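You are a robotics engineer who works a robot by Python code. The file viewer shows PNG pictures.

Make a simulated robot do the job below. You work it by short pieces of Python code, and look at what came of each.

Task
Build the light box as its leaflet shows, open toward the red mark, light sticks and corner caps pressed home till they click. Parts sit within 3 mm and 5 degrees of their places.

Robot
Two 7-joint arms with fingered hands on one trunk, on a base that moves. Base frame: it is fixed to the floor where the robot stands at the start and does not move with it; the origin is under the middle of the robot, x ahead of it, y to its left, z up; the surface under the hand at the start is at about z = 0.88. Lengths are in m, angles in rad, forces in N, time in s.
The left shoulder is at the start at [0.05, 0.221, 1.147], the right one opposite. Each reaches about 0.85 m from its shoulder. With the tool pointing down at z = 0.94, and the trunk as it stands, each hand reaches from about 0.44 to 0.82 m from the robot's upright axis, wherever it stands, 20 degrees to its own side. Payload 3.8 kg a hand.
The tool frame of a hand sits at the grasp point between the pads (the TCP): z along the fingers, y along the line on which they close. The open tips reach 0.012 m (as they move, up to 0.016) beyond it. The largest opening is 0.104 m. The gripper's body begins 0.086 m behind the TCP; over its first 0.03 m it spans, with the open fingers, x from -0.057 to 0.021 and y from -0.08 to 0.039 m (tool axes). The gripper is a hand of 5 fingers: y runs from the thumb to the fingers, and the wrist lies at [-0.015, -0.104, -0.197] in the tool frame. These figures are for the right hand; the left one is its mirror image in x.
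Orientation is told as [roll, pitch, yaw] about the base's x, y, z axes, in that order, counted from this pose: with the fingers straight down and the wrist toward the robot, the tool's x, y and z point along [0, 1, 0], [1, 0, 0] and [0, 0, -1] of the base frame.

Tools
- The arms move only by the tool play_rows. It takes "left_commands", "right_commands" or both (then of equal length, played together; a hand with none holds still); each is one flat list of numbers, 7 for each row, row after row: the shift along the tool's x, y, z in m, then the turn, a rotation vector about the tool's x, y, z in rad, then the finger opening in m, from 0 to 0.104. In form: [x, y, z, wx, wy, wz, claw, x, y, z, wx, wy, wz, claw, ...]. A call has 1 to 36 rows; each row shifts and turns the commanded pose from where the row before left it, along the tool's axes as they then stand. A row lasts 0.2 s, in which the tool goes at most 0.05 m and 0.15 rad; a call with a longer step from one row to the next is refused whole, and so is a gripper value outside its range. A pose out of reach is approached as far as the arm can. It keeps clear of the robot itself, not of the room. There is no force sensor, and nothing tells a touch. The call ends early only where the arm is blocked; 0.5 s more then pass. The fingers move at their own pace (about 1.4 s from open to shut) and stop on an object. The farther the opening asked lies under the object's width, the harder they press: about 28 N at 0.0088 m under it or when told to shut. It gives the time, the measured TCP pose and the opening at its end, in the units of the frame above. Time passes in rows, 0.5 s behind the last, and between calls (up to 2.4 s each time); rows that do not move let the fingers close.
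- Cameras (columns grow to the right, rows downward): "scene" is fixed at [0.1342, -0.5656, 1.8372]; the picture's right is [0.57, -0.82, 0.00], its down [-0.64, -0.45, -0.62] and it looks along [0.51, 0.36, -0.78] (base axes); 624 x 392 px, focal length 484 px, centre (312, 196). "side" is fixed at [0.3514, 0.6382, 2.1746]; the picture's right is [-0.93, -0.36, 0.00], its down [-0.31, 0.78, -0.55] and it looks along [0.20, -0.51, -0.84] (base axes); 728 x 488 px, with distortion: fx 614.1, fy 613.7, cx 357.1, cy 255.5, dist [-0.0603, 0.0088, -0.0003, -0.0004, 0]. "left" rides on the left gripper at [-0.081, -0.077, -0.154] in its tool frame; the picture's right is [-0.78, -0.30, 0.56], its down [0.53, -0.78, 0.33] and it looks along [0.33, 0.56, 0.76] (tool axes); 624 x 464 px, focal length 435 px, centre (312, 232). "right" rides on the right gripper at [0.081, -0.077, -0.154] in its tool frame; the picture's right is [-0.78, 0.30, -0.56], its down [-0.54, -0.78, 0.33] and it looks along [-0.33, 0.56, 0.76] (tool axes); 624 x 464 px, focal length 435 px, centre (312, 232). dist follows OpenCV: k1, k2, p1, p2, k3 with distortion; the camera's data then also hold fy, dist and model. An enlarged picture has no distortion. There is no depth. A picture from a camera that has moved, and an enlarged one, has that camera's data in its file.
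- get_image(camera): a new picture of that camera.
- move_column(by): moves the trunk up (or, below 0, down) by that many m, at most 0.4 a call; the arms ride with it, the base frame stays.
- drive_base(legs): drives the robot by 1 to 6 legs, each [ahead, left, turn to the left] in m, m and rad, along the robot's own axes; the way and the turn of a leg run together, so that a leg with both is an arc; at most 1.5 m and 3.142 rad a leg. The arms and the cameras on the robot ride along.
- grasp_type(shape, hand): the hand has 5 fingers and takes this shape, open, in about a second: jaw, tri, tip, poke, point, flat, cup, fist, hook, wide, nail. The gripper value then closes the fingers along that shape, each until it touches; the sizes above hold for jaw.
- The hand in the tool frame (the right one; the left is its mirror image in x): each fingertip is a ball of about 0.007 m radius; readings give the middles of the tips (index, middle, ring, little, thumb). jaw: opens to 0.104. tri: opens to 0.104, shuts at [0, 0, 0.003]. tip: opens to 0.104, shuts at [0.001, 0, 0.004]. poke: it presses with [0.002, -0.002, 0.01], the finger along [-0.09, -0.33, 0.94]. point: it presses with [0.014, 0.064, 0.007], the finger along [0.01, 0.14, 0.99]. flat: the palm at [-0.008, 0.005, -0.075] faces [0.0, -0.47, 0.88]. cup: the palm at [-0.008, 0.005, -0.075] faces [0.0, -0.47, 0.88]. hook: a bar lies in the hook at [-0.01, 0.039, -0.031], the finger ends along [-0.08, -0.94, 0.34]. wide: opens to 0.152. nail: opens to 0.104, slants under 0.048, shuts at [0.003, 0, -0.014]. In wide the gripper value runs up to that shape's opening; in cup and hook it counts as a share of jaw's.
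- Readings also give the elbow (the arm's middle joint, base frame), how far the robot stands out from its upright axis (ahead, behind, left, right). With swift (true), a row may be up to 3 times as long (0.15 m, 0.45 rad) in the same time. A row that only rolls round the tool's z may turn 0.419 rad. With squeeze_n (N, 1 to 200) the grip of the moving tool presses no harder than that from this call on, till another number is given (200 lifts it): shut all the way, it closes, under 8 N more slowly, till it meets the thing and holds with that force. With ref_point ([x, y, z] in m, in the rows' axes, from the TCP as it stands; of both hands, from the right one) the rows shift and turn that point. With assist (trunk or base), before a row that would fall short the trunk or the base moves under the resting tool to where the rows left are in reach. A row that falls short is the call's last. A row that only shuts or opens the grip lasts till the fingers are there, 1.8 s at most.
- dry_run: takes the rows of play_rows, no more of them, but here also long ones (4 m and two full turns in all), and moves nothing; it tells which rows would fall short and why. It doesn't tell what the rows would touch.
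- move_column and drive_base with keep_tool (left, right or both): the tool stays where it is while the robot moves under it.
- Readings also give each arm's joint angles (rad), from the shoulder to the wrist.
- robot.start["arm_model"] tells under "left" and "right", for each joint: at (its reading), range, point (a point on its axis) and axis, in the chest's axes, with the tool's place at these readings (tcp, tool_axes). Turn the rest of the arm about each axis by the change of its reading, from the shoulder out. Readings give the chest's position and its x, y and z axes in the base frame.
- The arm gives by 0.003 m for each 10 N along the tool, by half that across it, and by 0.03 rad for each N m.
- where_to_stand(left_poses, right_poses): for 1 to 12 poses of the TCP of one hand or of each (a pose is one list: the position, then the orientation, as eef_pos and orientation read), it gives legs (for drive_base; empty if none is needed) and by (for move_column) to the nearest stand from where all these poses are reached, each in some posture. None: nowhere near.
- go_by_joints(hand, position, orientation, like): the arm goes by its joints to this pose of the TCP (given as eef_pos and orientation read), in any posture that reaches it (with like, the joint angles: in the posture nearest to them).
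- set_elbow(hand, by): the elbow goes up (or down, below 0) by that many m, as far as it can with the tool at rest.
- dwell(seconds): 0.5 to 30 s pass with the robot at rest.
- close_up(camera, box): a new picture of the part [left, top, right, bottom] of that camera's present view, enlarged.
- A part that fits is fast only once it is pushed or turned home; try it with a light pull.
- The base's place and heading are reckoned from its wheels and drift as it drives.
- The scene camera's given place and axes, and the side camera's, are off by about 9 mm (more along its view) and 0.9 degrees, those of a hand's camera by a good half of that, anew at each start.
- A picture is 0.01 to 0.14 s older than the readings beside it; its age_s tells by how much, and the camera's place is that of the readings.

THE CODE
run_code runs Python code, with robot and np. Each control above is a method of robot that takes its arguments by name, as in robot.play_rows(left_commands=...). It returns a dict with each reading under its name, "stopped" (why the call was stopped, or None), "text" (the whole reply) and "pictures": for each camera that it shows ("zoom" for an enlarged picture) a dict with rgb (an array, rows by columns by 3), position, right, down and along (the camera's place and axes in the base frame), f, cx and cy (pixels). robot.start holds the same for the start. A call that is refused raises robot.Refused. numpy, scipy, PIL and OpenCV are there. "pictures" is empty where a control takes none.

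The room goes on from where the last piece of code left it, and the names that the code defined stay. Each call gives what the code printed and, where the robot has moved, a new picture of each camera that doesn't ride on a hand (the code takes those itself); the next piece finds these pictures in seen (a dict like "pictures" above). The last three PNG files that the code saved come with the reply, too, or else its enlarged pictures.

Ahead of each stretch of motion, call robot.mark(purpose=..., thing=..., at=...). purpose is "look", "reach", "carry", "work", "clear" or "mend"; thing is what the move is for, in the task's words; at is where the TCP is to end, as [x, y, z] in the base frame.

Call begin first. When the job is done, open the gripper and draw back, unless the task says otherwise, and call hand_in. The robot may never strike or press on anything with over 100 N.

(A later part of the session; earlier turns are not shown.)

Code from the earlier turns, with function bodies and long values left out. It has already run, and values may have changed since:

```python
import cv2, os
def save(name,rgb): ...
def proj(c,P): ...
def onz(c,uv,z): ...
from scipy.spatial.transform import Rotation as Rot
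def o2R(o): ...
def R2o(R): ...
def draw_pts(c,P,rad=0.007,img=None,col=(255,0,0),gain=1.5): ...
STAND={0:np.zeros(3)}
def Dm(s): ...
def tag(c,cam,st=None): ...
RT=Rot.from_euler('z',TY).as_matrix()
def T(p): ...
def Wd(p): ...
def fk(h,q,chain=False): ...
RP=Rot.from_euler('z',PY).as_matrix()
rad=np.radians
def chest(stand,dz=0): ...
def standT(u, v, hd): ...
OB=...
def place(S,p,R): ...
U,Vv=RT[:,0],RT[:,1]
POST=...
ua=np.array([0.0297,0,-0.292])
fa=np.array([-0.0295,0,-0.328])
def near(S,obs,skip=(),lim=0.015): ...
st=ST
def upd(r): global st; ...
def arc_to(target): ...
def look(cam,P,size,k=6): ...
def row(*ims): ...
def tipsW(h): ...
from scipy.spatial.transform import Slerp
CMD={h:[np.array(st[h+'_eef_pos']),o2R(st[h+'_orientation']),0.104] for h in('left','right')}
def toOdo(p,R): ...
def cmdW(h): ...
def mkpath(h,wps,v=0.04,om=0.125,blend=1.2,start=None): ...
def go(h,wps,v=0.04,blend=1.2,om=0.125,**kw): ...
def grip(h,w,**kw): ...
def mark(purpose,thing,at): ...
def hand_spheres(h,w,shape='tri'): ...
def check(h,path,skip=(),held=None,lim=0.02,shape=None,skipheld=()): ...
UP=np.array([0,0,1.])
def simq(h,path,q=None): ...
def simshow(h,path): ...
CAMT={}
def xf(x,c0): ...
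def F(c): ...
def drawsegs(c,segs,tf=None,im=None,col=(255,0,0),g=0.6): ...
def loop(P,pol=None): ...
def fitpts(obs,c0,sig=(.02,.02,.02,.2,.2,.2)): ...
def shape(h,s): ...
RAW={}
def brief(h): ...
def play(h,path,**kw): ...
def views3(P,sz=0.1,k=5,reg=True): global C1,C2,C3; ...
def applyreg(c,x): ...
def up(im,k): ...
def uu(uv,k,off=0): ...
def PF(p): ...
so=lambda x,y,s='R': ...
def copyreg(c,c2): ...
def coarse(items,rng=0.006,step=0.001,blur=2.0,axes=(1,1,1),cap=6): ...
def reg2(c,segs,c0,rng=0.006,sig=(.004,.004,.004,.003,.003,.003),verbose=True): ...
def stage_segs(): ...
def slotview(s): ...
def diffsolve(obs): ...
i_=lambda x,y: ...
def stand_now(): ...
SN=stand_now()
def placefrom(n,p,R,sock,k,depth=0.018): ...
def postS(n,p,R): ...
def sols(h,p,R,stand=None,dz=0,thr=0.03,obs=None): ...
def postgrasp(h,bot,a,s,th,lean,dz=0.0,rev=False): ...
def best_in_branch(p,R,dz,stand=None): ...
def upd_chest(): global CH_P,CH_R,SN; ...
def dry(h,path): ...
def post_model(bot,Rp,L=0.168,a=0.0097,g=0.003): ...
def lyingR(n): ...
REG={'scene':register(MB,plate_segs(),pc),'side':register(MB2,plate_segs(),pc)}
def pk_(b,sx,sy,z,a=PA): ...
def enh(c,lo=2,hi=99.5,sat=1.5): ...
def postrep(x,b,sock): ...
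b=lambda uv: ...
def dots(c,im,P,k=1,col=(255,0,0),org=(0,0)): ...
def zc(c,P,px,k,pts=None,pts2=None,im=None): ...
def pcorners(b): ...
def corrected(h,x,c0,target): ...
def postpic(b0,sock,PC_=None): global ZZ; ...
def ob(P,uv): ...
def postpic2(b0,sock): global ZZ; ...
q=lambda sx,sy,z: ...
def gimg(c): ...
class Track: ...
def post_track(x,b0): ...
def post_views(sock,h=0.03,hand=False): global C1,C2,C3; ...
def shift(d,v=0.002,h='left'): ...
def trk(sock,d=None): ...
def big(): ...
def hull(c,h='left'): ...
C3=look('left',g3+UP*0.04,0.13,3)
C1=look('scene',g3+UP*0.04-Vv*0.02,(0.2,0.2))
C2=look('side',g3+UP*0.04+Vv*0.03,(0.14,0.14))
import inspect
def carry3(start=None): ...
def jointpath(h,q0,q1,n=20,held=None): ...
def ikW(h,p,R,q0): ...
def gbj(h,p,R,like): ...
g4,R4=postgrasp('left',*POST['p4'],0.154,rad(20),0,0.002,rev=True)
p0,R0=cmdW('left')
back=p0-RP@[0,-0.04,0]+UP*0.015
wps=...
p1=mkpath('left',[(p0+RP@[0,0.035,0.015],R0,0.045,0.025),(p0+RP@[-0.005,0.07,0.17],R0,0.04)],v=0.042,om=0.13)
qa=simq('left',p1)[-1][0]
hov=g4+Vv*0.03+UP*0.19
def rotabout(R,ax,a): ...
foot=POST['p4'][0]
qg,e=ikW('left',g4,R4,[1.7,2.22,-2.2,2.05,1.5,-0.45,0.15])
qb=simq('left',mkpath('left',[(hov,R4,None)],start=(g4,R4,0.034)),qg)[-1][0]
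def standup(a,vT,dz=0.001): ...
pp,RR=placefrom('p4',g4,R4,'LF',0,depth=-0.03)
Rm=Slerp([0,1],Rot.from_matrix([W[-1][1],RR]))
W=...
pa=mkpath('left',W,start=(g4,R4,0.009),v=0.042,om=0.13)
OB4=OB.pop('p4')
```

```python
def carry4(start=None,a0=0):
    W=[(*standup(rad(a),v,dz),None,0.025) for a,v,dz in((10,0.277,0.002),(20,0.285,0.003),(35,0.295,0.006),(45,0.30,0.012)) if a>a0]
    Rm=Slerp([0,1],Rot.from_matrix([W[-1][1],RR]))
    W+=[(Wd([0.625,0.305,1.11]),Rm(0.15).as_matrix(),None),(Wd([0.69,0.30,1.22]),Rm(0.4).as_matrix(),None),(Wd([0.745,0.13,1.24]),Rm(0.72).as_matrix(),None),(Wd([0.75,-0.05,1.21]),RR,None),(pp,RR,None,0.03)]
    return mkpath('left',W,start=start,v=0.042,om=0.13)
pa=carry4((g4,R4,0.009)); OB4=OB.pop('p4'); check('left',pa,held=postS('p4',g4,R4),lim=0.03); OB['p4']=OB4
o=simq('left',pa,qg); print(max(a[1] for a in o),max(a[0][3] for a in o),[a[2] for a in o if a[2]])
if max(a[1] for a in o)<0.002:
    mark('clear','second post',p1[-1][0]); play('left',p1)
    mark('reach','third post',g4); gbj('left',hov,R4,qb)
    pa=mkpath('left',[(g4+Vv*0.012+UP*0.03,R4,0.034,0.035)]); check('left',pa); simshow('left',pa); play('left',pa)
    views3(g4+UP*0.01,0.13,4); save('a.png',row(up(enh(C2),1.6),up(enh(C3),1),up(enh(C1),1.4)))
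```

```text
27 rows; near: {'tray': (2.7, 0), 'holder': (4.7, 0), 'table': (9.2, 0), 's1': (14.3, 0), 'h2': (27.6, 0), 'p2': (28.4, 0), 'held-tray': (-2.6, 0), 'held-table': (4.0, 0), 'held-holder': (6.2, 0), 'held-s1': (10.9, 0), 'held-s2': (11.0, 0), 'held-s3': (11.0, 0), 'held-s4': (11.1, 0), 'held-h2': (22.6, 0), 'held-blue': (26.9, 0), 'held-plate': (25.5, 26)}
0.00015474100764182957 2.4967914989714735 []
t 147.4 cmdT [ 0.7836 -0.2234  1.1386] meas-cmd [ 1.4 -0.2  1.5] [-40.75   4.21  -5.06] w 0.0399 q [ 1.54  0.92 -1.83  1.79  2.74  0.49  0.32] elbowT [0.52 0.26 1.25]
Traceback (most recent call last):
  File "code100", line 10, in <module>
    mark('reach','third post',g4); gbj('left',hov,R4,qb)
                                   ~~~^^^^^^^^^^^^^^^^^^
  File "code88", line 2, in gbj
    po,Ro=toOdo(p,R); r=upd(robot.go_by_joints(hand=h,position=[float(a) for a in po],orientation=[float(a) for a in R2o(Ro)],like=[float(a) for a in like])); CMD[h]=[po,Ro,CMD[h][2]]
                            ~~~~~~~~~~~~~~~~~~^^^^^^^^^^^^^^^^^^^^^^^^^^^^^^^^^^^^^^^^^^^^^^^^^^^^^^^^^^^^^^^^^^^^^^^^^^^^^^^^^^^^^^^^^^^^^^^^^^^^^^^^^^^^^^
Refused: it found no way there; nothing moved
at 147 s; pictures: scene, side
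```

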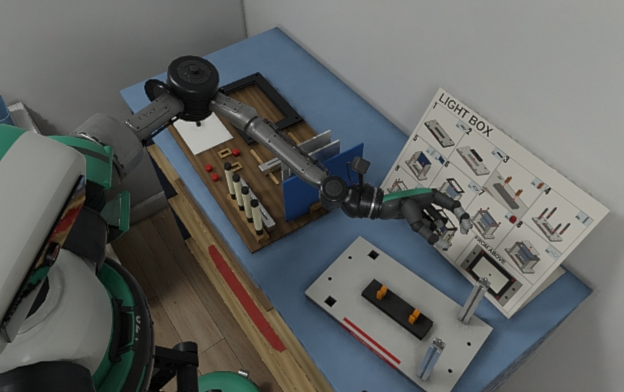

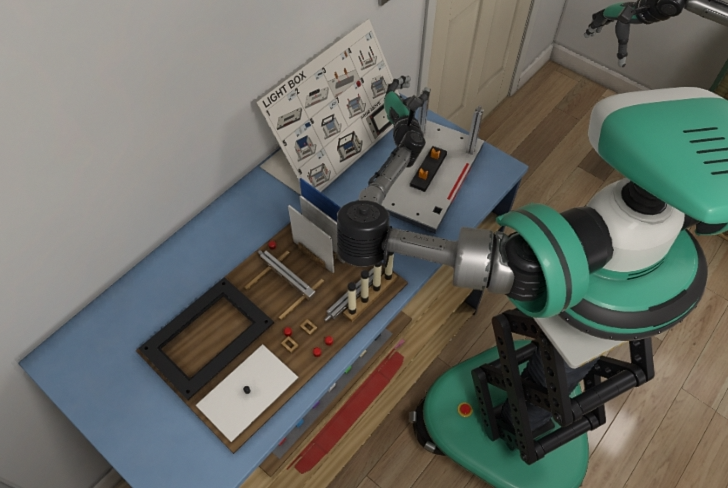

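```python
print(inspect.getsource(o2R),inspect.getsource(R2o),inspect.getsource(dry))
cp,cR=np.array(st['chest position']),np.array(st['chest axes']).T; pf,Rf=fk('left',np.array(st['left_joint angles'])); Rf=cR@Rf
print('fk vs cmd',np.degrees(Rot.from_matrix(Rf@CMD['left'][1].T).as_rotvec()),cp+cR@pf-CMD['left'][0])
print('R2o cmd',R2o(CMD['left'][1]),'R2o fk',R2o(Rf))
r=robot.get_image(camera='left'); print({k:v for k,v in r.items() if k.startswith('left')})
c=tag(r['pictures']['left'],'left',st); Rc=c['_Rc']@CAMT['left'][1].T; print('cam vs cmd',np.degrees(Rot.from_matrix(Rc@CMD['left'][1].T).as_rotvec()))
print(R2o(toOdo(hov,R4)[1]))
```

```text
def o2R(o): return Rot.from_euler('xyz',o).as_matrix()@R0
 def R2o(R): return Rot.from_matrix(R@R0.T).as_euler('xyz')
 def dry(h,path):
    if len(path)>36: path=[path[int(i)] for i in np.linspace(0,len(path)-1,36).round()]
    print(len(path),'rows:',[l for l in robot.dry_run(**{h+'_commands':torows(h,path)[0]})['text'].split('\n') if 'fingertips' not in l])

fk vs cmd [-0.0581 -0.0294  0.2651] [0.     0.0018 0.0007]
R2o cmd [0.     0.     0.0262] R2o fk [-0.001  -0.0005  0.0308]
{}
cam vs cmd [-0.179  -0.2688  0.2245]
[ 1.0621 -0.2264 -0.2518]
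at 147 s; pictures: none, as the robot has not moved
```

```python
_R0=np.array([[0,1,0],[1,0,0],[0,0,-1.]])
def o2R(o): return Rot.from_euler('xyz',o).as_matrix()@_R0
def R2o(R): return Rot.from_matrix(R@_R0.T).as_euler('xyz')
R0=_R0.copy()
import types,dis
G={}
def gl(co):
    s={i.argval for i in dis.get_instructions(co) if i.opname=='LOAD_GLOBAL'}
    for c in co.co_consts:
        if isinstance(c,types.CodeType): s|=gl(c)
    return s
for n,f in list(globals().items()):
    if isinstance(f,types.FunctionType) and f.__globals__ is globals():
        for g in gl(f.__code__):
            if g in globals() and not callable(globals()[g]) and not isinstance(globals()[g],types.ModuleType): G.setdefault(g,[]).append(n)
print({k:v[:3] for k,v in G.items()})
r=upd(robot.dry_run(left_commands=[0,0,0,0,0,0,0.04])); print(r['text'][:600]); print({k:v for k,v in r.items() if k.startswith('left')})
```

```text
{'robot': ['zoom', 'dry', 'play'], 'S0': ['mosaic', 'cur_cam', 'look'], '_R0': ['o2R', 'R2o'], 'cur_stand': ['tag', 'arc_to', 'tcpW'], 'NU': ['fix', 'bundle'], 'CAL': ['fix', 'bundle'], 'STAND': ['fix', 'bundle', 'intool'], 'OBS': ['add', 'bundle'], 'GROUPS': ['bundle'], 'MIR': ['bundle', 'intool', 'hand_spheres'], 'PT': ['bundle', 'scr', 'refresh'], 'DIST': ['bundle'], 'KNOWN': ['bundle'], 'RT': ['T', 'Wd', 'boxT'], 'V': ['tt'], 'AM': ['fk'], 'CH_R': ['chest'], 'CH_P': ['chest'], 'TY': ['standT', 'refresh'], 'LIM': ['ik', 'reach', 'simshow'], 'pc': ['boxP', 'refresh', 'PP'], 'RP': ['boxP', 'postplace', 'PP'], 'fa': ['ikall'], 'Q4': ['ikall'], 'RT0': ['ikall'], 'PSI': ['ikall'], 'ua': ['ikall'], 'D4': ['ikall'], 'SK': ['postplace', 'refresh', 'placefrom'], 'BIG': ['scan'], 'R0': ['down'], 'st': ['arc_to', 'cur_cam', 'mos'], 'ST': ['cur_cam'], 'CAMT': ['mos', 'sync'], 'CMD':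 ['cmdW', 'mkpath', 'torows'], 'RAW': ['brief', 'sync'], 'OB': ['check', 'refresh', 'simq'], 'POST': ['refresh', 'placefrom', 'postS'], 'RT_0': ['refresh'], 'OB0': ['refresh'], 'PY': ['refresh'], 'OLD': ['refresh'], 'POST0': ['refresh'], 'ctr': ['sp', 'stagefit'], 'C3': ['stagefit', 'stage_views', 'slotview'], 'UP': ['stagefit', 'stage_views', 'slotview'], 'C1': ['stagefit', 'u1', 'stage_views'], 'slot': ['stagefit'], 's1': ['stagefit'], 's3': ['stagefit'], 'C2': ['u2', 'stage_views', 'views3'], 'REG': ['views3', 'post_views'], 'SLOT': ['so', 'slotview'], 'st_base': ['stage_segs'], 'lt': ['stage_segs'], 'SN': ['sols', 'best_in_branch'], 'PL': ['postrep', 'pcorners', 'postpic'], 'ZZ': ['postpic', 'ob'], 'b0': ['q'], 'TR': ['trk'], 'RR': ['carry3', 'carry4'], 'R3': ['carry3'], 'g3': ['carry3'], 'pp': ['carry3', 'carry4'], 'R4': ['standup'], 'Vv': ['standup'], 'foot': ['standup'], 'U': ['standup'], 'g4': ['standup']}
every row is in reach
left fingertips at the last pose, as now bent (base frame): [[0.679, -0.493, 1.146], [0.679, -0.49, 1.128], [0.659, -0.424, 1.122], [0.66, -0.415, 1.112], [0.626, -0.479, 1.139]]
{'left fingertips at the last pose, as now bent (base frame)': [[0.679, -0.493, 1.146], [0.679, -0.49, 1.128], [0.659, -0.424, 1.122], [0.66, -0.415, 1.112], [0.626, -0.479, 1.139]]}
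at 147 s; pictures: scene, side
```

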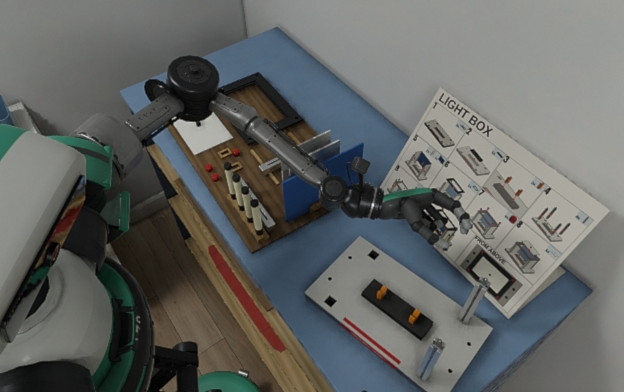

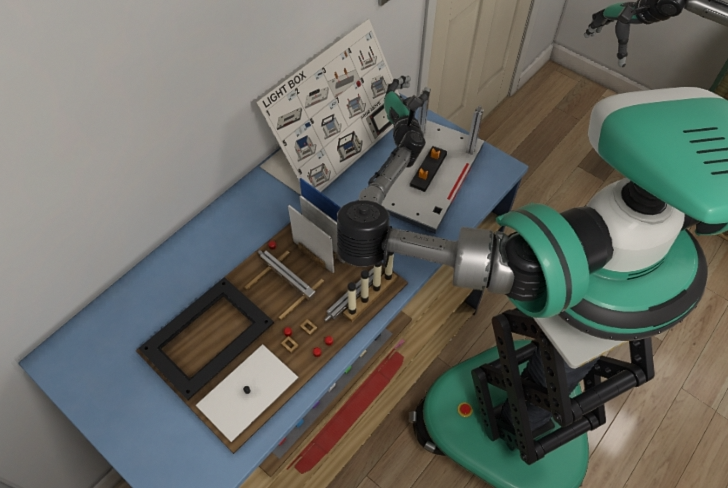

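```python
print(R2o(toOdo(hov,R4)[1]))
mark('reach','third post',g4); gbj('left',hov,R4,qb)
pa=mkpath('left',[(g4+Vv*0.010+UP*0.03,R4,0.034,0.035)]); check('left',pa); simshow('left',pa)
if np.abs(RAW['left'][1]).max()<1.5:
    play('left',pa)
    views3(g4+UP*0.01,0.13,4); save('a.png',row(up(enh(C2),1.6),up(enh(C3),1),up(enh(C1),1.4)))
```

```text
[-0.3491  0.     -0.3502]
[]
t 150.6 cmdT [0.596  0.3031 1.0965] meas-cmd [-0.5 -0.8 -0.6] [0.01 0.07 0.09] w 0.0398 q [ 1.6   2.41 -1.55  2.15  1.84 -0.9   0.15] elbowT [0.15 0.39 1.27]
8 rows; near: {'p4': (16.6, 7)}
sim: err 0.0 arm near {} end q [ 1.61  2.28 -2.06  2.08  1.62 -0.46  0.11] margins [1.36 0.15 0.51 0.35 1.02 1.11 2.86] elbow end [0.196 0.402 1.256]
t 152.6 cmdT [0.596  0.2831 0.9365] meas-cmd [-1.  -2.1  0.6] [0.02 0.08 0.09] w 0.0332 q [ 1.63  2.28 -2.08  2.08  1.6  -0.47  0.13] elbowT [0.18 0.4  1.26]
at 153 s; pictures: scene, side, a.png
```

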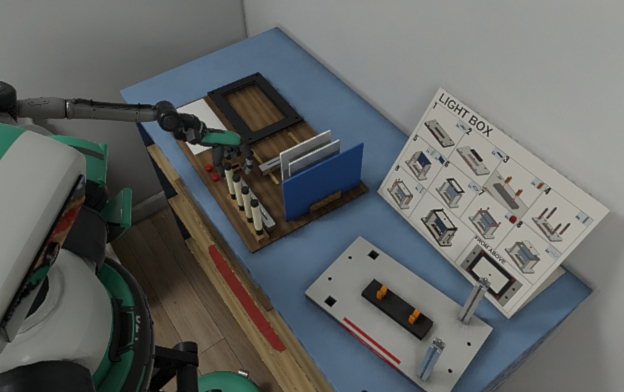

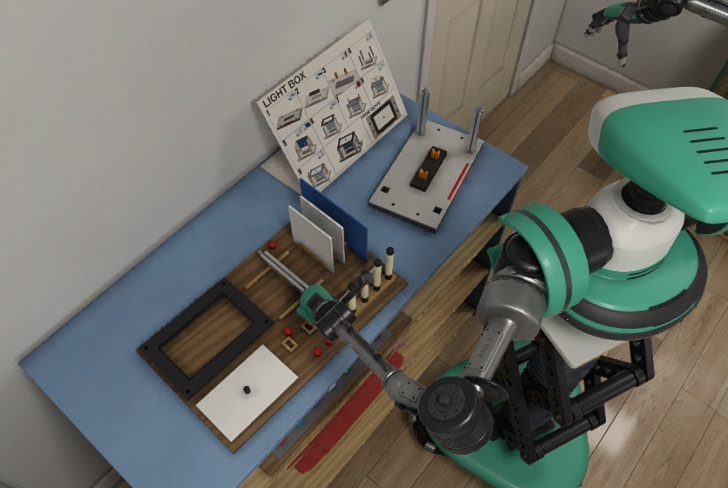

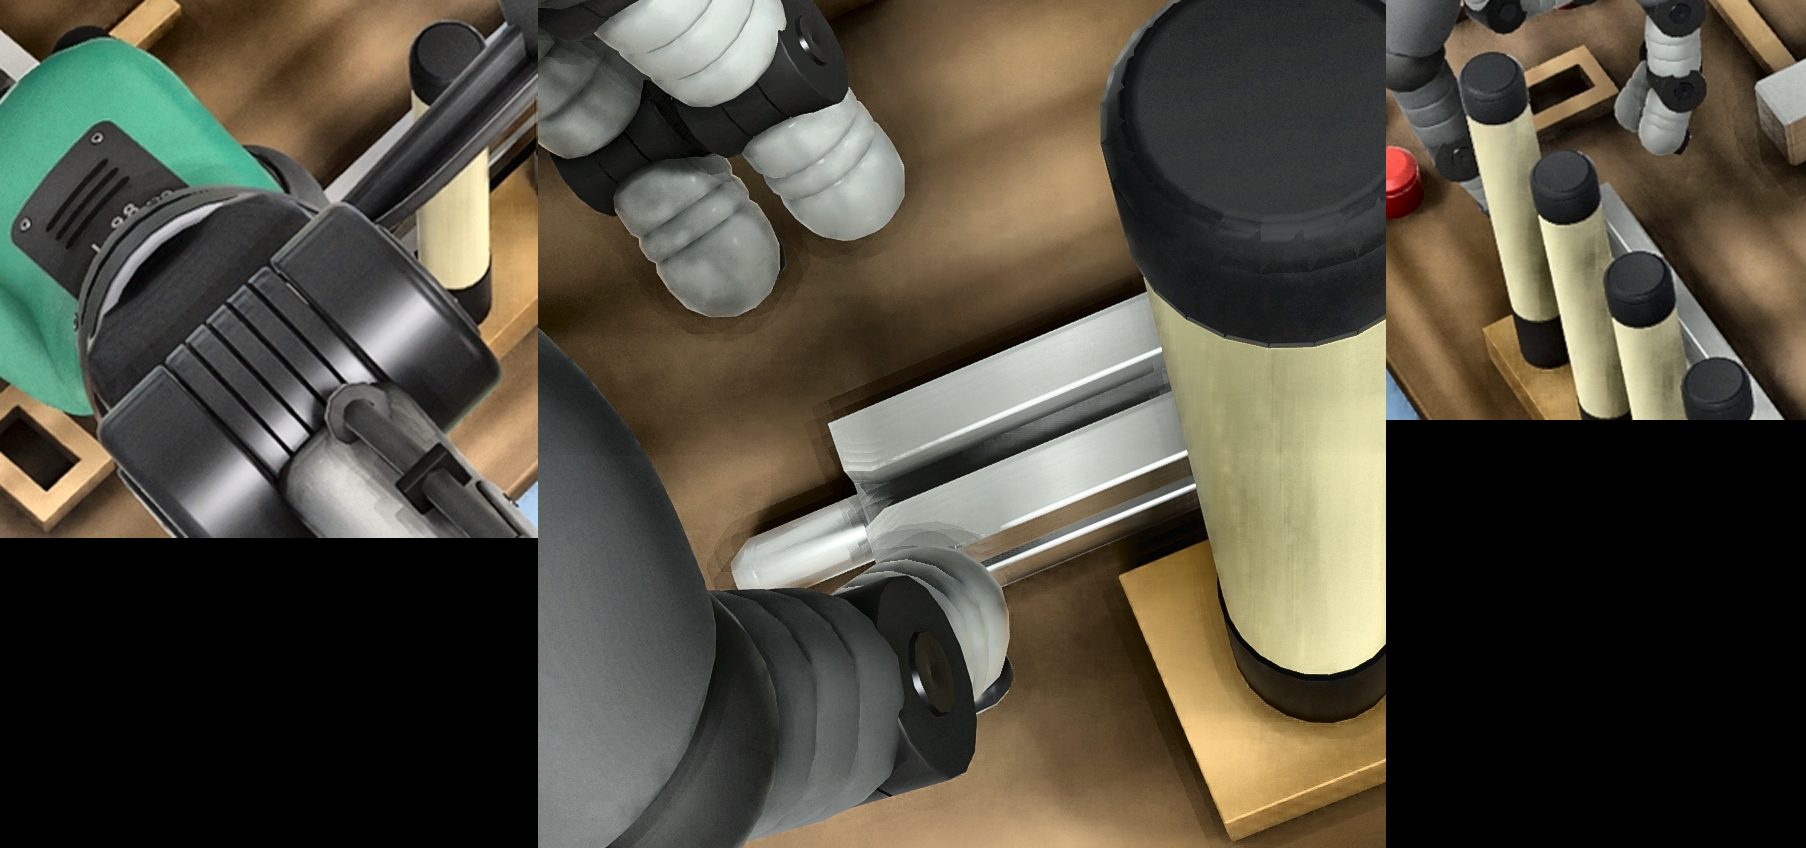

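```python
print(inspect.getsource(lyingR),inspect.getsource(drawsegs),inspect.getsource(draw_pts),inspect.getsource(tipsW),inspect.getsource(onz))
im=enh(C3).copy(); bot,a=POST['p4']
Rp=np.stack([np.cross(a,UP),UP,a],1)
def dseg(c,im,S,col=(255,0,0),k=1,org=(0,0)):
    for p,q in S:
        u=(proj(F(c),np.linspace(p,q,6))-org+0.5)*k-0.5
        cv2.polylines(im,[np.round(u*16).astype(np.int32)],False,col,1,cv2.LINE_AA,4)
    return im
def boxsegs(b):
    c,Rb,hs=b; P=lambda x,y,z:c+Rb@(hs*[x,y,z]); S=[]
    for z in(1,-1): S+=loop([P(1,1,z),P(1,-1,z),P(-1,-1,z),P(-1,1,z)])
    return S+[(P(x,y,1),P(x,y,-1)) for x in(1,-1) for y in(1,-1)]
dseg(C3,im,post_model(bot,Rp,L=0.17)); dseg(C3,im,boxsegs(OB['holder']),(0,255,0))
for t in tipsW('left'):
    u=proj(F(C3),t)[0]; cv2.circle(im,(int(u[0]),int(u[1])),4,(0,0,255),-1)
print(T(tipsW('left')) if np.ndim(tipsW('left'))==1 else [T(t) for t in tipsW('left')])
print(T(onz(F(C3),np.array([829-538,424.]),0.9109)) if True else 0)
save('a.png',im)
```

```text
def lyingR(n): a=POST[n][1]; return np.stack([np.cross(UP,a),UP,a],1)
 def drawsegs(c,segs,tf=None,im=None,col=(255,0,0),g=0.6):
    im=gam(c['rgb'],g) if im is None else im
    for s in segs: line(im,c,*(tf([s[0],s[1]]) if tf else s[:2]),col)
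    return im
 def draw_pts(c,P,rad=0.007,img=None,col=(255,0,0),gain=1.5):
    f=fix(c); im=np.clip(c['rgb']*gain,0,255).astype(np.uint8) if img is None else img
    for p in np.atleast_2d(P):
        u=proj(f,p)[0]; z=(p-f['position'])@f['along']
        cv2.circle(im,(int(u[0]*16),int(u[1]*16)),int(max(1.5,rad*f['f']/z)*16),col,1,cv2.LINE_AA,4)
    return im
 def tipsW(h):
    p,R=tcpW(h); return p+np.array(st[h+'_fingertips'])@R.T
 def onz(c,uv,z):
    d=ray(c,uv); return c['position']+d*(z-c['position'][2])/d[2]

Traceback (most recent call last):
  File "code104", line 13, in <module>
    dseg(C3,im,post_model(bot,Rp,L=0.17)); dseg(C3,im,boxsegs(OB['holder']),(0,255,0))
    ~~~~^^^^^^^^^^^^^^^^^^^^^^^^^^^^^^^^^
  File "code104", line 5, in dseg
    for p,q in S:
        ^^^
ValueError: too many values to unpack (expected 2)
at 153 s; pictures: none, as the robot has not moved
```

```python
def dseg(c,im,S,col=(255,0,0),k=1,org=(0,0)):
    for s_ in S:
        u=(proj(F(c),np.linspace(s_[0],s_[1],6))-org+0.5)*k-0.5
        cv2.polylines(im,[np.round(u*16).astype(np.int32)],False,col,1,cv2.LINE_AA,4)
    return im
im=enh(C3).copy()
dseg(C3,im,post_model(bot,Rp,L=0.17)); dseg(C3,im,boxsegs(OB['holder']),(0,255,0)); draw_pts(C3,tipsW('left'),img=im,col=(0,0,255))
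print([T(t) for t in tipsW('left')])
print(T(onz(F(C3),np.array([829-538,424.]),0.9109)),T(onz(F(C3),np.array([1120-538,576.]),0.9051)),T(onz(F(C3),np.array([1231-538,822.]),0.9051)))
save('a.png',im)
```

```text
[array([0.6201, 0.2732, 0.9355]), array([0.6195, 0.2894, 0.9295]), array([0.5889, 0.3247, 0.9799]), array([0.5881, 0.3376, 0.9829]), array([0.5713, 0.2812, 0.9337])]
[0.6048 0.2879 0.9109] [0.5769 0.2631 0.9051] [0.5493 0.2626 0.9051]
at 153 s; pictures: a.png
```

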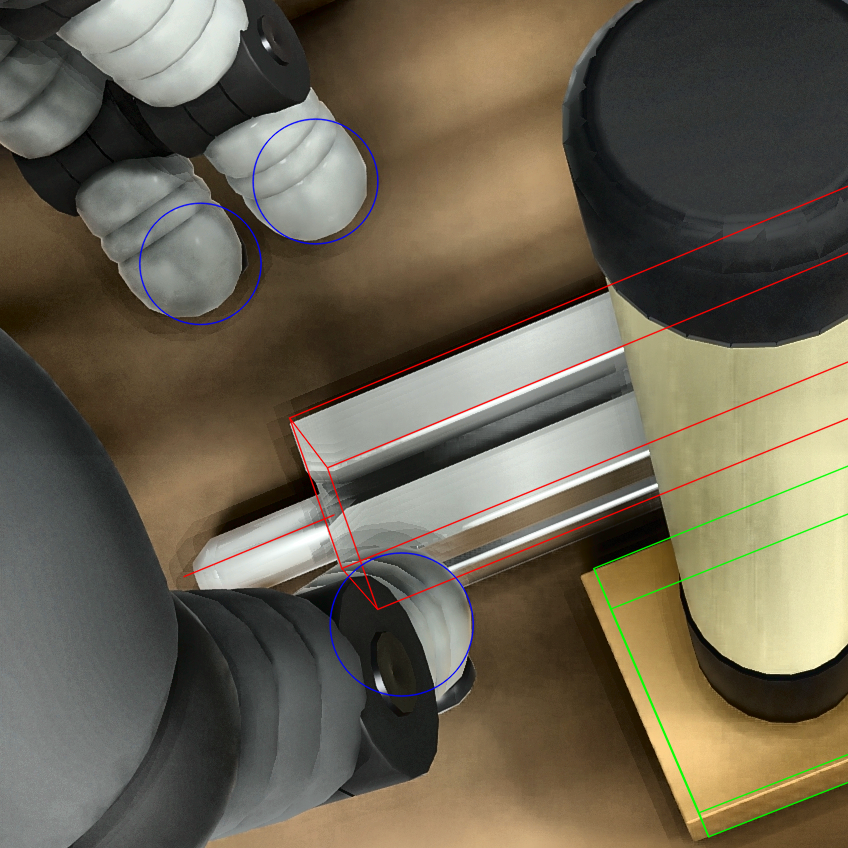

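```python
g4=g4+Vv*0.001-U*0.0005
go('left',[(g4+Vv*0.004+UP*0.008,None,0.031,0.02),(g4,None,None,0.01)],blend=0.7)
grip('left',0.009,squeeze_n=18)
print([T(t) for t in tipsW('left')])
C3=look('left',g4+UP*0.0,0.1,4); im=enh(C3).copy(); dseg(C3,im,post_model(bot,Rp,L=0.17)); 
C2=look('side',Wd([0.596,0.19,0.91]),0.2); applyreg(C2,REG['side']); im2=enh(C2).copy(); dseg(C2,im2,post_model(bot,Rp,L=0.17)); save('a.png',row(im,im2))
```

```text
t 153.8 cmdT [0.5955 0.2741 0.9065] meas-cmd [-1.  -1.6  1.9] [ 0.04 -0.01  0.1 ] w 0.0304 q [ 1.65  2.23 -2.17  2.05  1.53 -0.38  0.18] elbowT [0.19 0.41 1.25]
t 155.1 cmdT [0.5955 0.2741 0.9065] meas-cmd [-0.8 -1.4  1.4] [0.07 0.05 0.11] w 0.0149 q [ 1.65  2.23 -2.17  2.05  1.52 -0.38  0.18] elbowT [0.19 0.41 1.25]
[array([0.6093, 0.2636, 0.9062]), array([0.6103, 0.2802, 0.8996]), array([0.5885, 0.3184, 0.9561]), array([0.5888, 0.3303, 0.9575]), array([0.5807, 0.2726, 0.9038])]
at 155 s; pictures: scene, side, a.png
```

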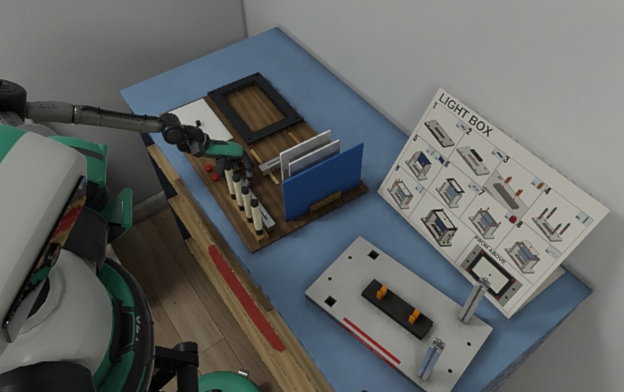

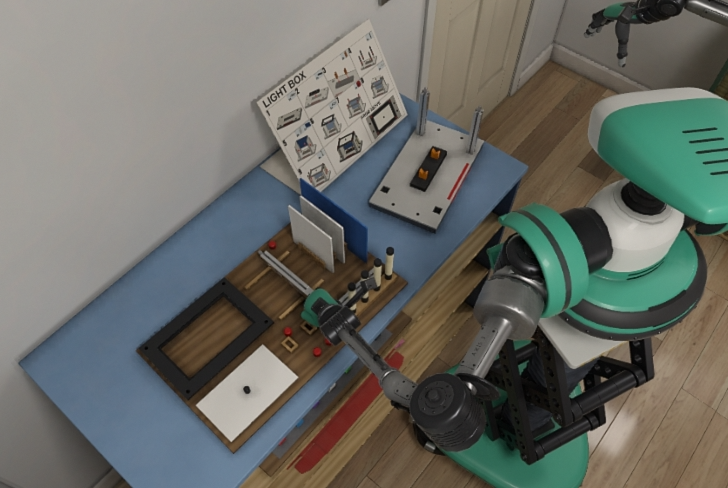

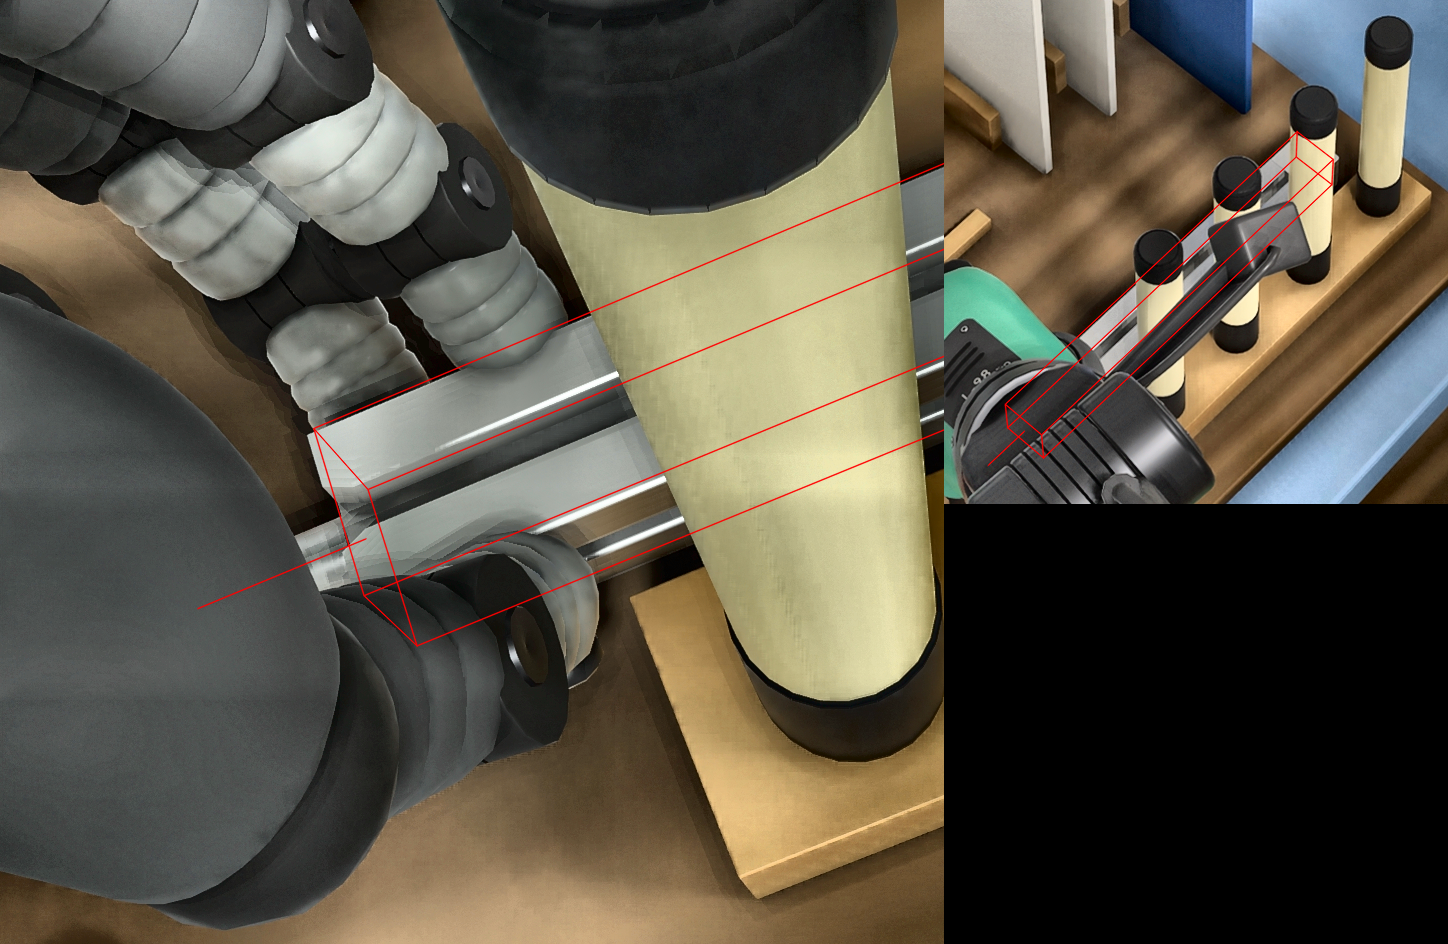

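```python
OB.pop('p4',None); pp,RR=placefrom('p4',g4,R4,'LF',0,depth=-0.04)
mark('carry','third post',pp-UP*0.058)
W=[(*standup(rad(a_),v_,dz),None,0.025) for a_,v_,dz in((10,0.278,0.002),(20,0.286,0.003),(35,0.295,0.006),(45,0.30,0.012))]
pa=mkpath('left',W,v=0.042,om=0.12); check('left',pa,held=postS('p4',g4,R4),lim=0.02); simshow('left',pa); play('left',pa)
def heldtf(g,Rg,h='left'):
    p,R=cmdW(h); M=R@Rg.T; return lambda P:p+(np.asarray(P)-g)@M.T
tf=heldtf(g4,R4); S=[(tf(s_[0]),tf(s_[1])) for s_ in post_model(bot,Rp,L=0.17)]
views3(tf(bot+a*0.085),0.22,2); save('a.png',row(*[dseg(c,enh(c).copy(),S) for c in(C1,C2,C3)]))
```

```text
10 rows; near: {'tray': (1.9, 0), 'holder': (5.2, 0), 'table': (8.4, 0), 's1': (14.8, 0), 'held-tray': (-2.7, 0), 'held-table': (3.9, 0), 'held-holder': (6.2, 0), 'held-s1': (10.9, 0), 'held-s2': (11.0, 0), 'held-s3': (11.0, 0), 'held-s4': (11.1, 0)}
sim: err 0.0001 arm near {} end q [ 1.56  2.2  -1.79  2.49  0.62 -1.18  0.75] margins [1.32 0.29 0.4  0.03 1.35 0.83 2.25] elbow end [0.221 0.409 1.272]
t 157.5 cmdT [0.5955 0.3    1.0245] meas-cmd [-0.9 -1.2 -0. ] [-0.28 -0.06  0.18] w 0.0146 q [ 1.56  2.2  -1.78  2.49  0.62 -1.18  0.75] elbowT [0.21 0.41 1.27]
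at 157 s; pictures: scene, side, a.png
```

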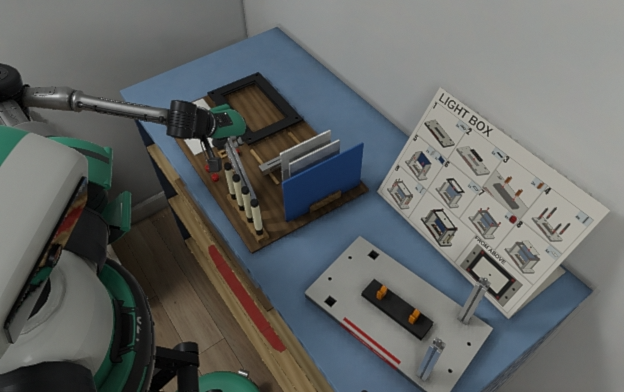

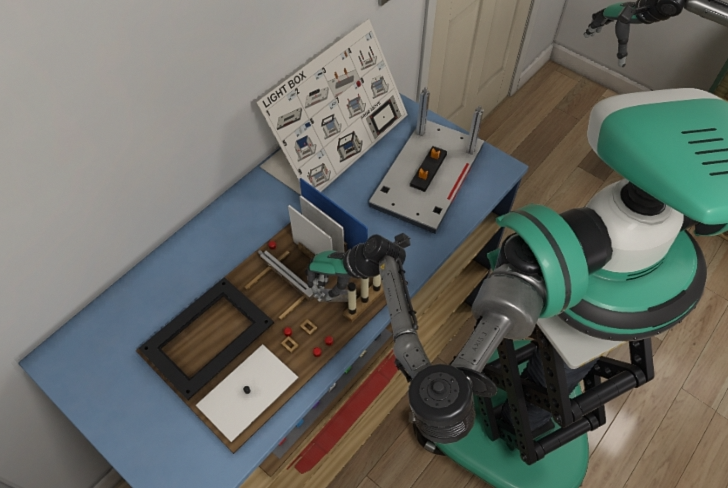

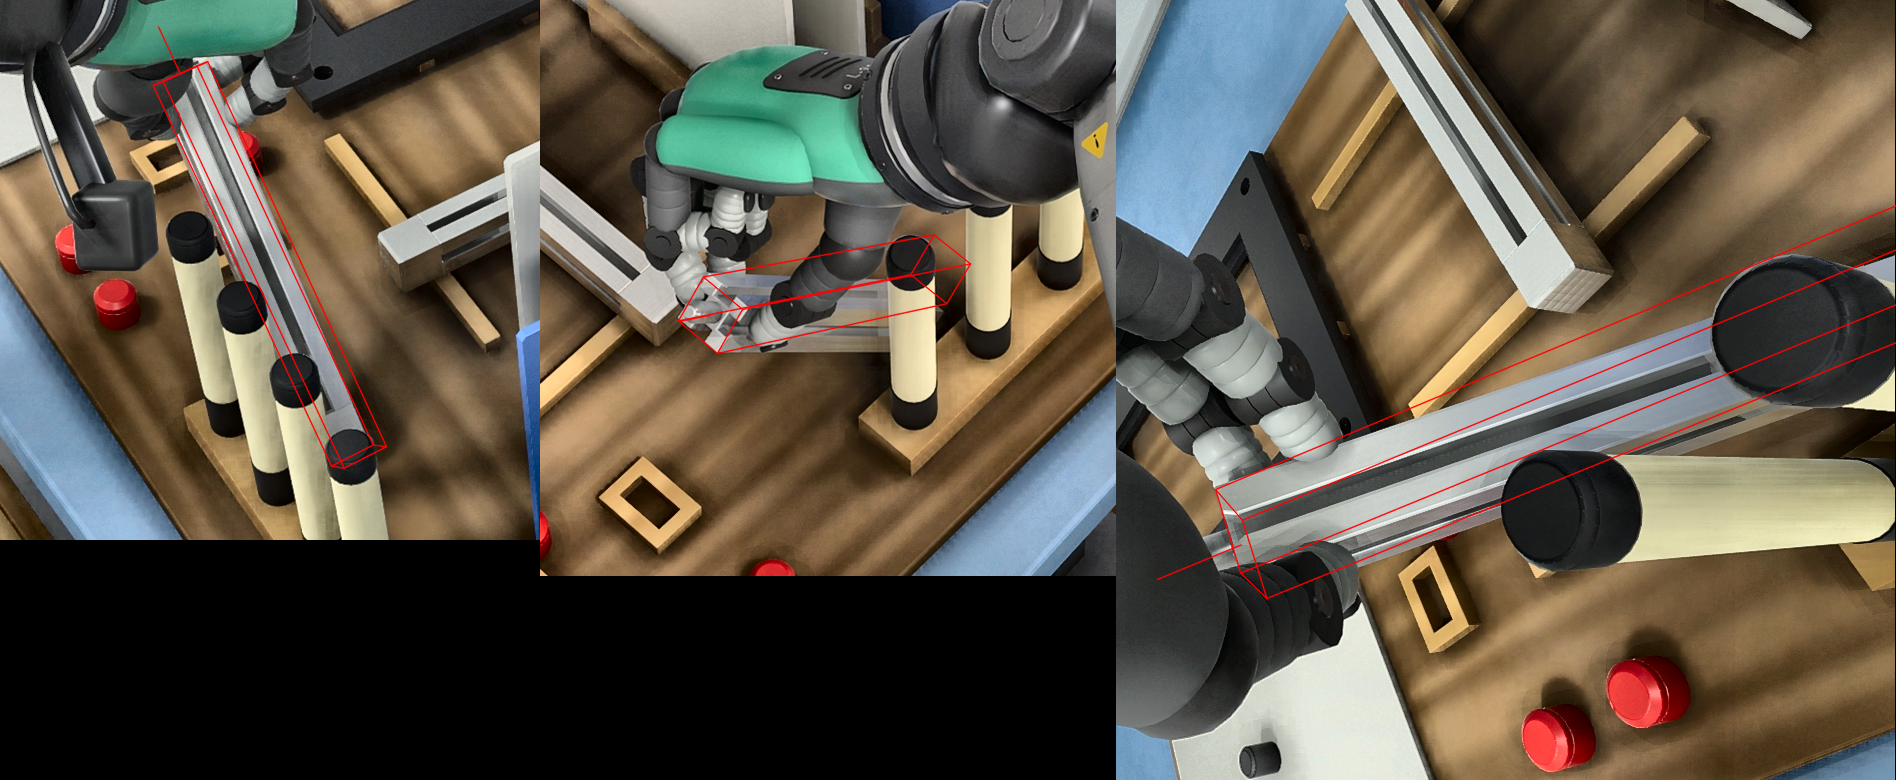

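```python
im1=up(enh(C1),2); im2=up(enh(C2)[180:420,80:480],2.5); save('a.png',row(im1[:, 200:900],im2))
print(C1['rgb'].shape,C2['rgb'].shape,C3['rgb'].shape)
```

```text
(540, 540, 3) (576, 576, 3) (780, 780, 3)
at 157 s; pictures: a.png
```

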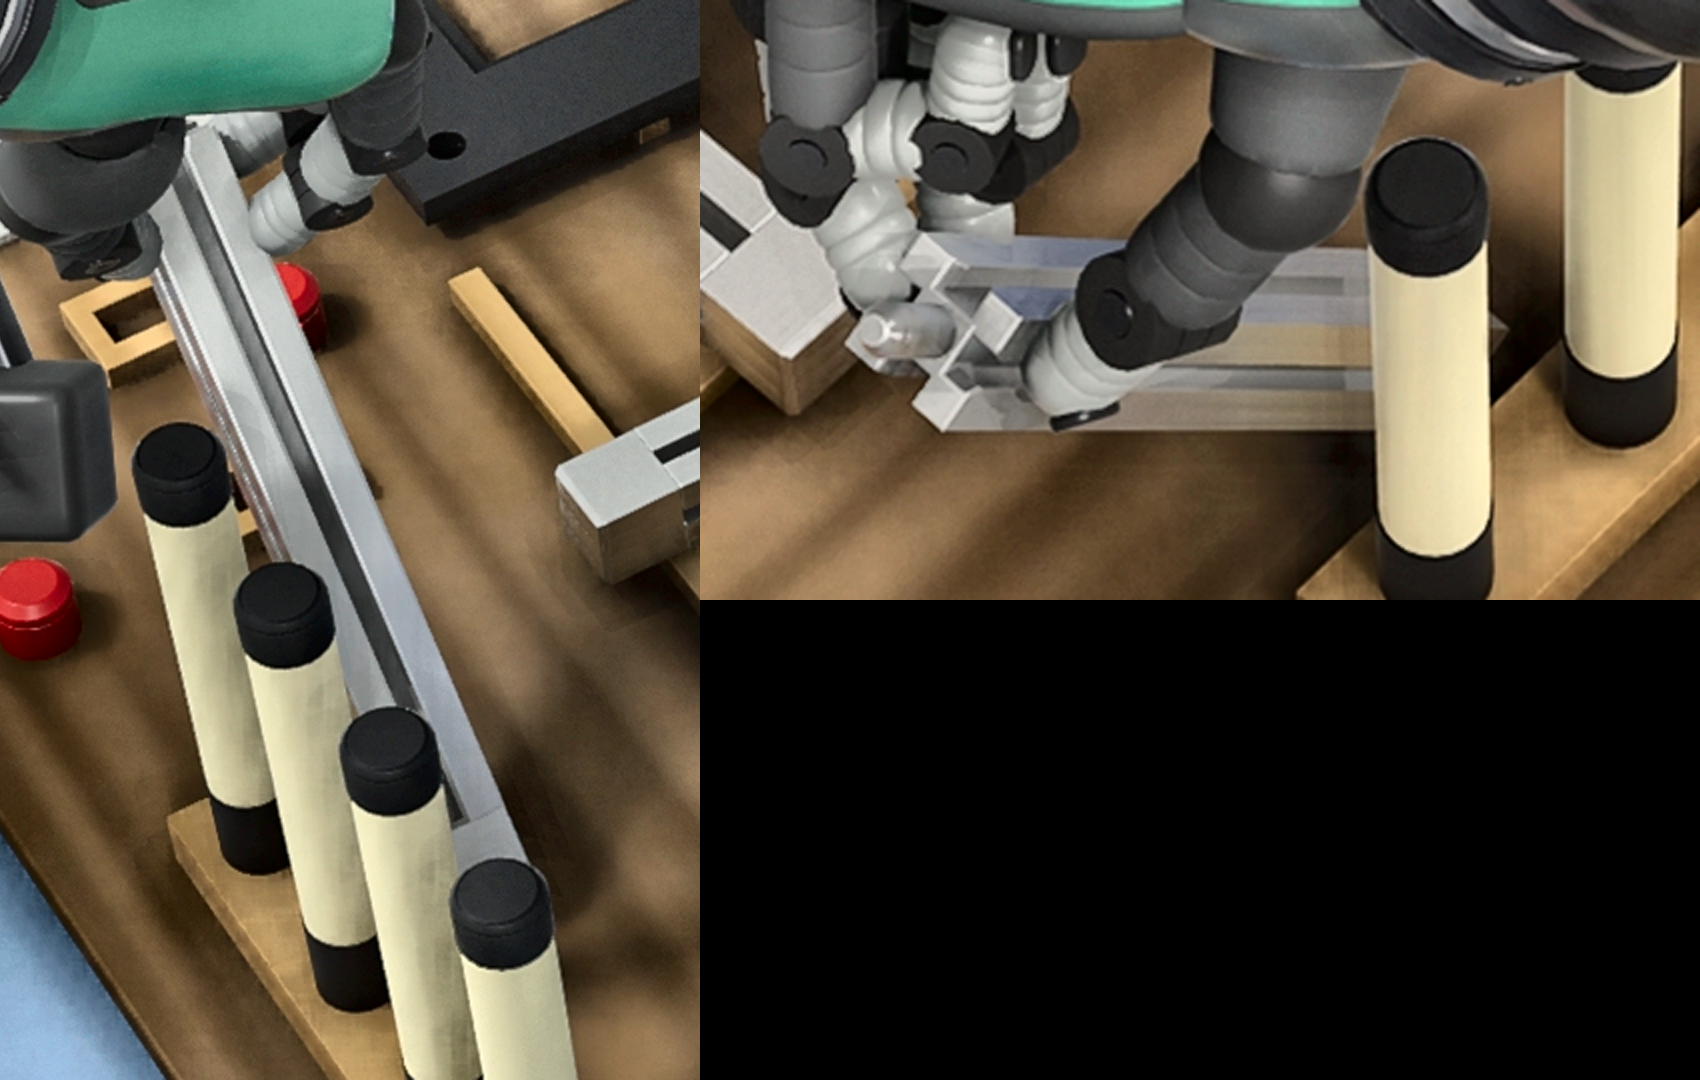

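```python
def PM(x,y,z): return tf(bot+Rp@np.array([x*0.0097,y*0.0097,z]))
s2_=lambda x,y:np.array([(x-700+0.5)/2.5-0.5+80,(y+0.5)/2.5-0.5+180]); s1_=lambda x,y:np.array([(x+200+0.5)/2-0.5,(y+0.5)/2-0.5])
obs=[(C2,PM(1,1,.17),s2_(921,235)),(C2,PM(1,-1,.17),s2_(845,345)),(C2,PM(-1,-1,.17),s2_(945,431)),(C2,PM(-1,1,.17),s2_(1021,322)),(C2,PM(-1,1,.0015),s2_(1508,327)),(C1,PM(1,1,.02),s1_(499,809)),(C1,PM(1,1,.17),s1_(213,128))]
c0=PM(0,0,0.154); x=fitpts(obs,c0,(.02,.02,.02,.3,.3,.3)); t2=xf(x,c0)
print(x[:3]@RT if False else (x[:3]*1000).round(1), 'rot in tray axes',np.degrees([x[3:]@U,x[3:]@Vv,x[5]]).round(1))
for sx in(1,-1):
    for sy in(1,-1): print(sx,sy,T(t2(PM(sx,sy,0))))
ax=t2(PM(0,0,.17))-t2(PM(0,0,0)); print('elev',np.degrees(np.arcsin(ax[2]/0.17)))
p,R=cmdW('left'); print('axis in tool',ax@R/0.17,'nominal',a@R4)
print([ (np.round((np.linalg.solve(np.stack([t2(PM(1,0,0))-t2(PM(0,0,0)),t2(PM(0,1,0))-t2(PM(0,0,0)),ax/0.17],1),t-t2(PM(0,0,0))))*[9.7,9.7,1000],1)) for t in tipsW('left')])
S2=[(t2(s_[0]),t2(s_[1])) for s_ in S]; save('a.png',row(*[dseg(c,enh(c).copy(),S2) for c in(C1,C2,C3)]))
```

```text
res [ 0.5  0.7  1.1  0.4 -0.6 -0.5 -0.9 -0.7  0.9  1.   1.5 -0.5 -0.4 -0.5] sd [0.18 0.18 0.32 0.27 0.48 0.56]
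[-0.6  1.5  0.4] rot in tray axes [ 8.2 -0.9 -0.9]
1 1 [0.6046 0.2031 0.9023]
1 -1 [0.605  0.2186 0.8907]
-1 1 [0.5852 0.2034 0.902 ]
-1 -1 [0.5856 0.219  0.8904]
elev 53.16303148173385
axis in tool [ 0.8816 -0.001  -0.472 ] nominal [ 0.9397  0.     -0.342 ]
[array([ 14.5,   6.4, 145.6]), array([ 14.6,  -0.4, 161.7]), array([ -3.7,  51.4, 208.3]), array([ -4. ,  50. , 221.5]), array([-14.2,   3.3, 154.2])]
at 157 s; pictures: a.png
```

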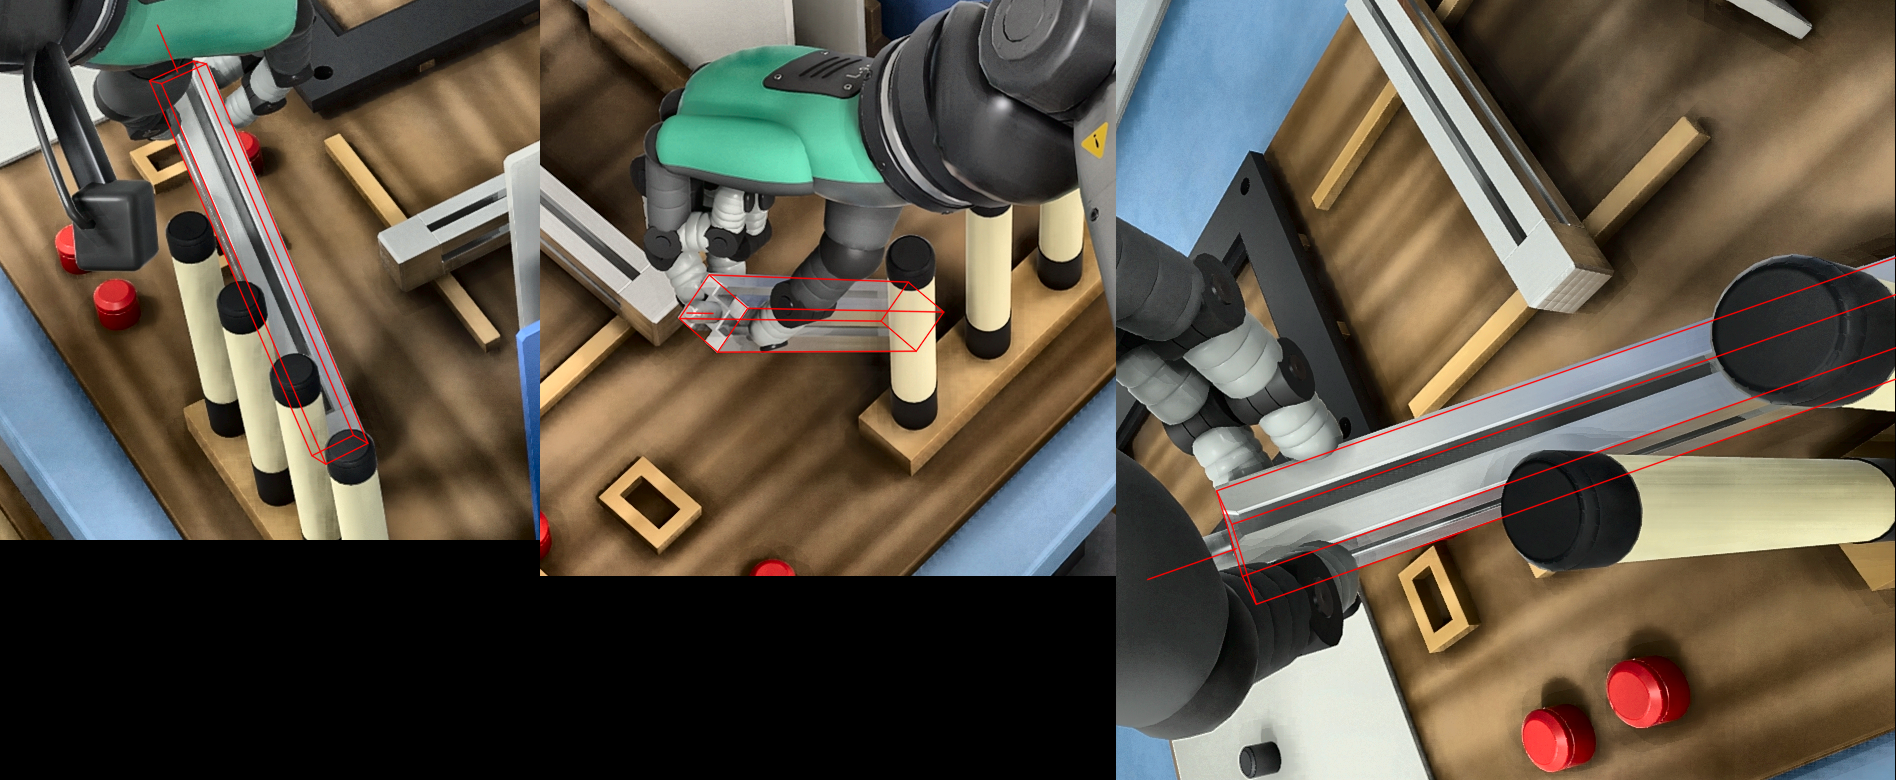

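```python
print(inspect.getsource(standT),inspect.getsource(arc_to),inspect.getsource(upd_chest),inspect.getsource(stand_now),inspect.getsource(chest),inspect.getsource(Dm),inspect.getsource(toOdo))
print(SN,STAND)
cp,cR=chest(SN); P,Rt,pts,axs=fk('left',np.array(st['left_joint angles']),True); print('shoulder',T(cp+cR@pts[1]),'wrist',T(cp+cR@pts[5]),np.linalg.norm(pts[5]-pts[1]),ua,fa)
# in-hand pose now
pN,RN_=cmdW('left'); footN=t2(PM(0,0,0)); axN=ax/np.linalg.norm(ax); upN=t2(PM(0,1,0))-t2(PM(0,0,0)); upN/=np.linalg.norm(upN)
print(T(footN),axN,upN)
```

```text
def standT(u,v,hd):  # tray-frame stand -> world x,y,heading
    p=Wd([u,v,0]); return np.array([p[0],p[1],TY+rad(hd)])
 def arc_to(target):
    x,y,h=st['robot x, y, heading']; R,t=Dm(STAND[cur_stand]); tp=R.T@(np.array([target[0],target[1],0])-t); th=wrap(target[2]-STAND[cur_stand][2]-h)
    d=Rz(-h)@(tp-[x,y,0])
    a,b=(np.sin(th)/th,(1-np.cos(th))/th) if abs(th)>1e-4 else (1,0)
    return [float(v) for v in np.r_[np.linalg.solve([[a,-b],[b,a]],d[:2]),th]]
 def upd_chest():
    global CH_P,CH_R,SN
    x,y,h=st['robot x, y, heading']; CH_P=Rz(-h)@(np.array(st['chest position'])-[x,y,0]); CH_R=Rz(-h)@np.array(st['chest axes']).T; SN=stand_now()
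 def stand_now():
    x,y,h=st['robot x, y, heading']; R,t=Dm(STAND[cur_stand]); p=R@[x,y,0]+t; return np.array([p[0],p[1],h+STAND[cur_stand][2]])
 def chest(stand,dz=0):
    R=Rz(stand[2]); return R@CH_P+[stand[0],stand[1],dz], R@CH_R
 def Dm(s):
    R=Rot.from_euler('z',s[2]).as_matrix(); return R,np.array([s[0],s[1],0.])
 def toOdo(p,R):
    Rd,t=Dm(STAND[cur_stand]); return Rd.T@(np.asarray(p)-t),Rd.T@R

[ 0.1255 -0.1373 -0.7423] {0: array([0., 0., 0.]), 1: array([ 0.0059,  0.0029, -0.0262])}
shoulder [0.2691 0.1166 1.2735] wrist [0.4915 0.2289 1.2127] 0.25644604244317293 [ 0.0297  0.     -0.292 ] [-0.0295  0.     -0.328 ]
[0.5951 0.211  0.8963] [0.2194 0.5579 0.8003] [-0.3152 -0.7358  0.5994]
at 157 s; pictures: none, as the robot has not moved
```

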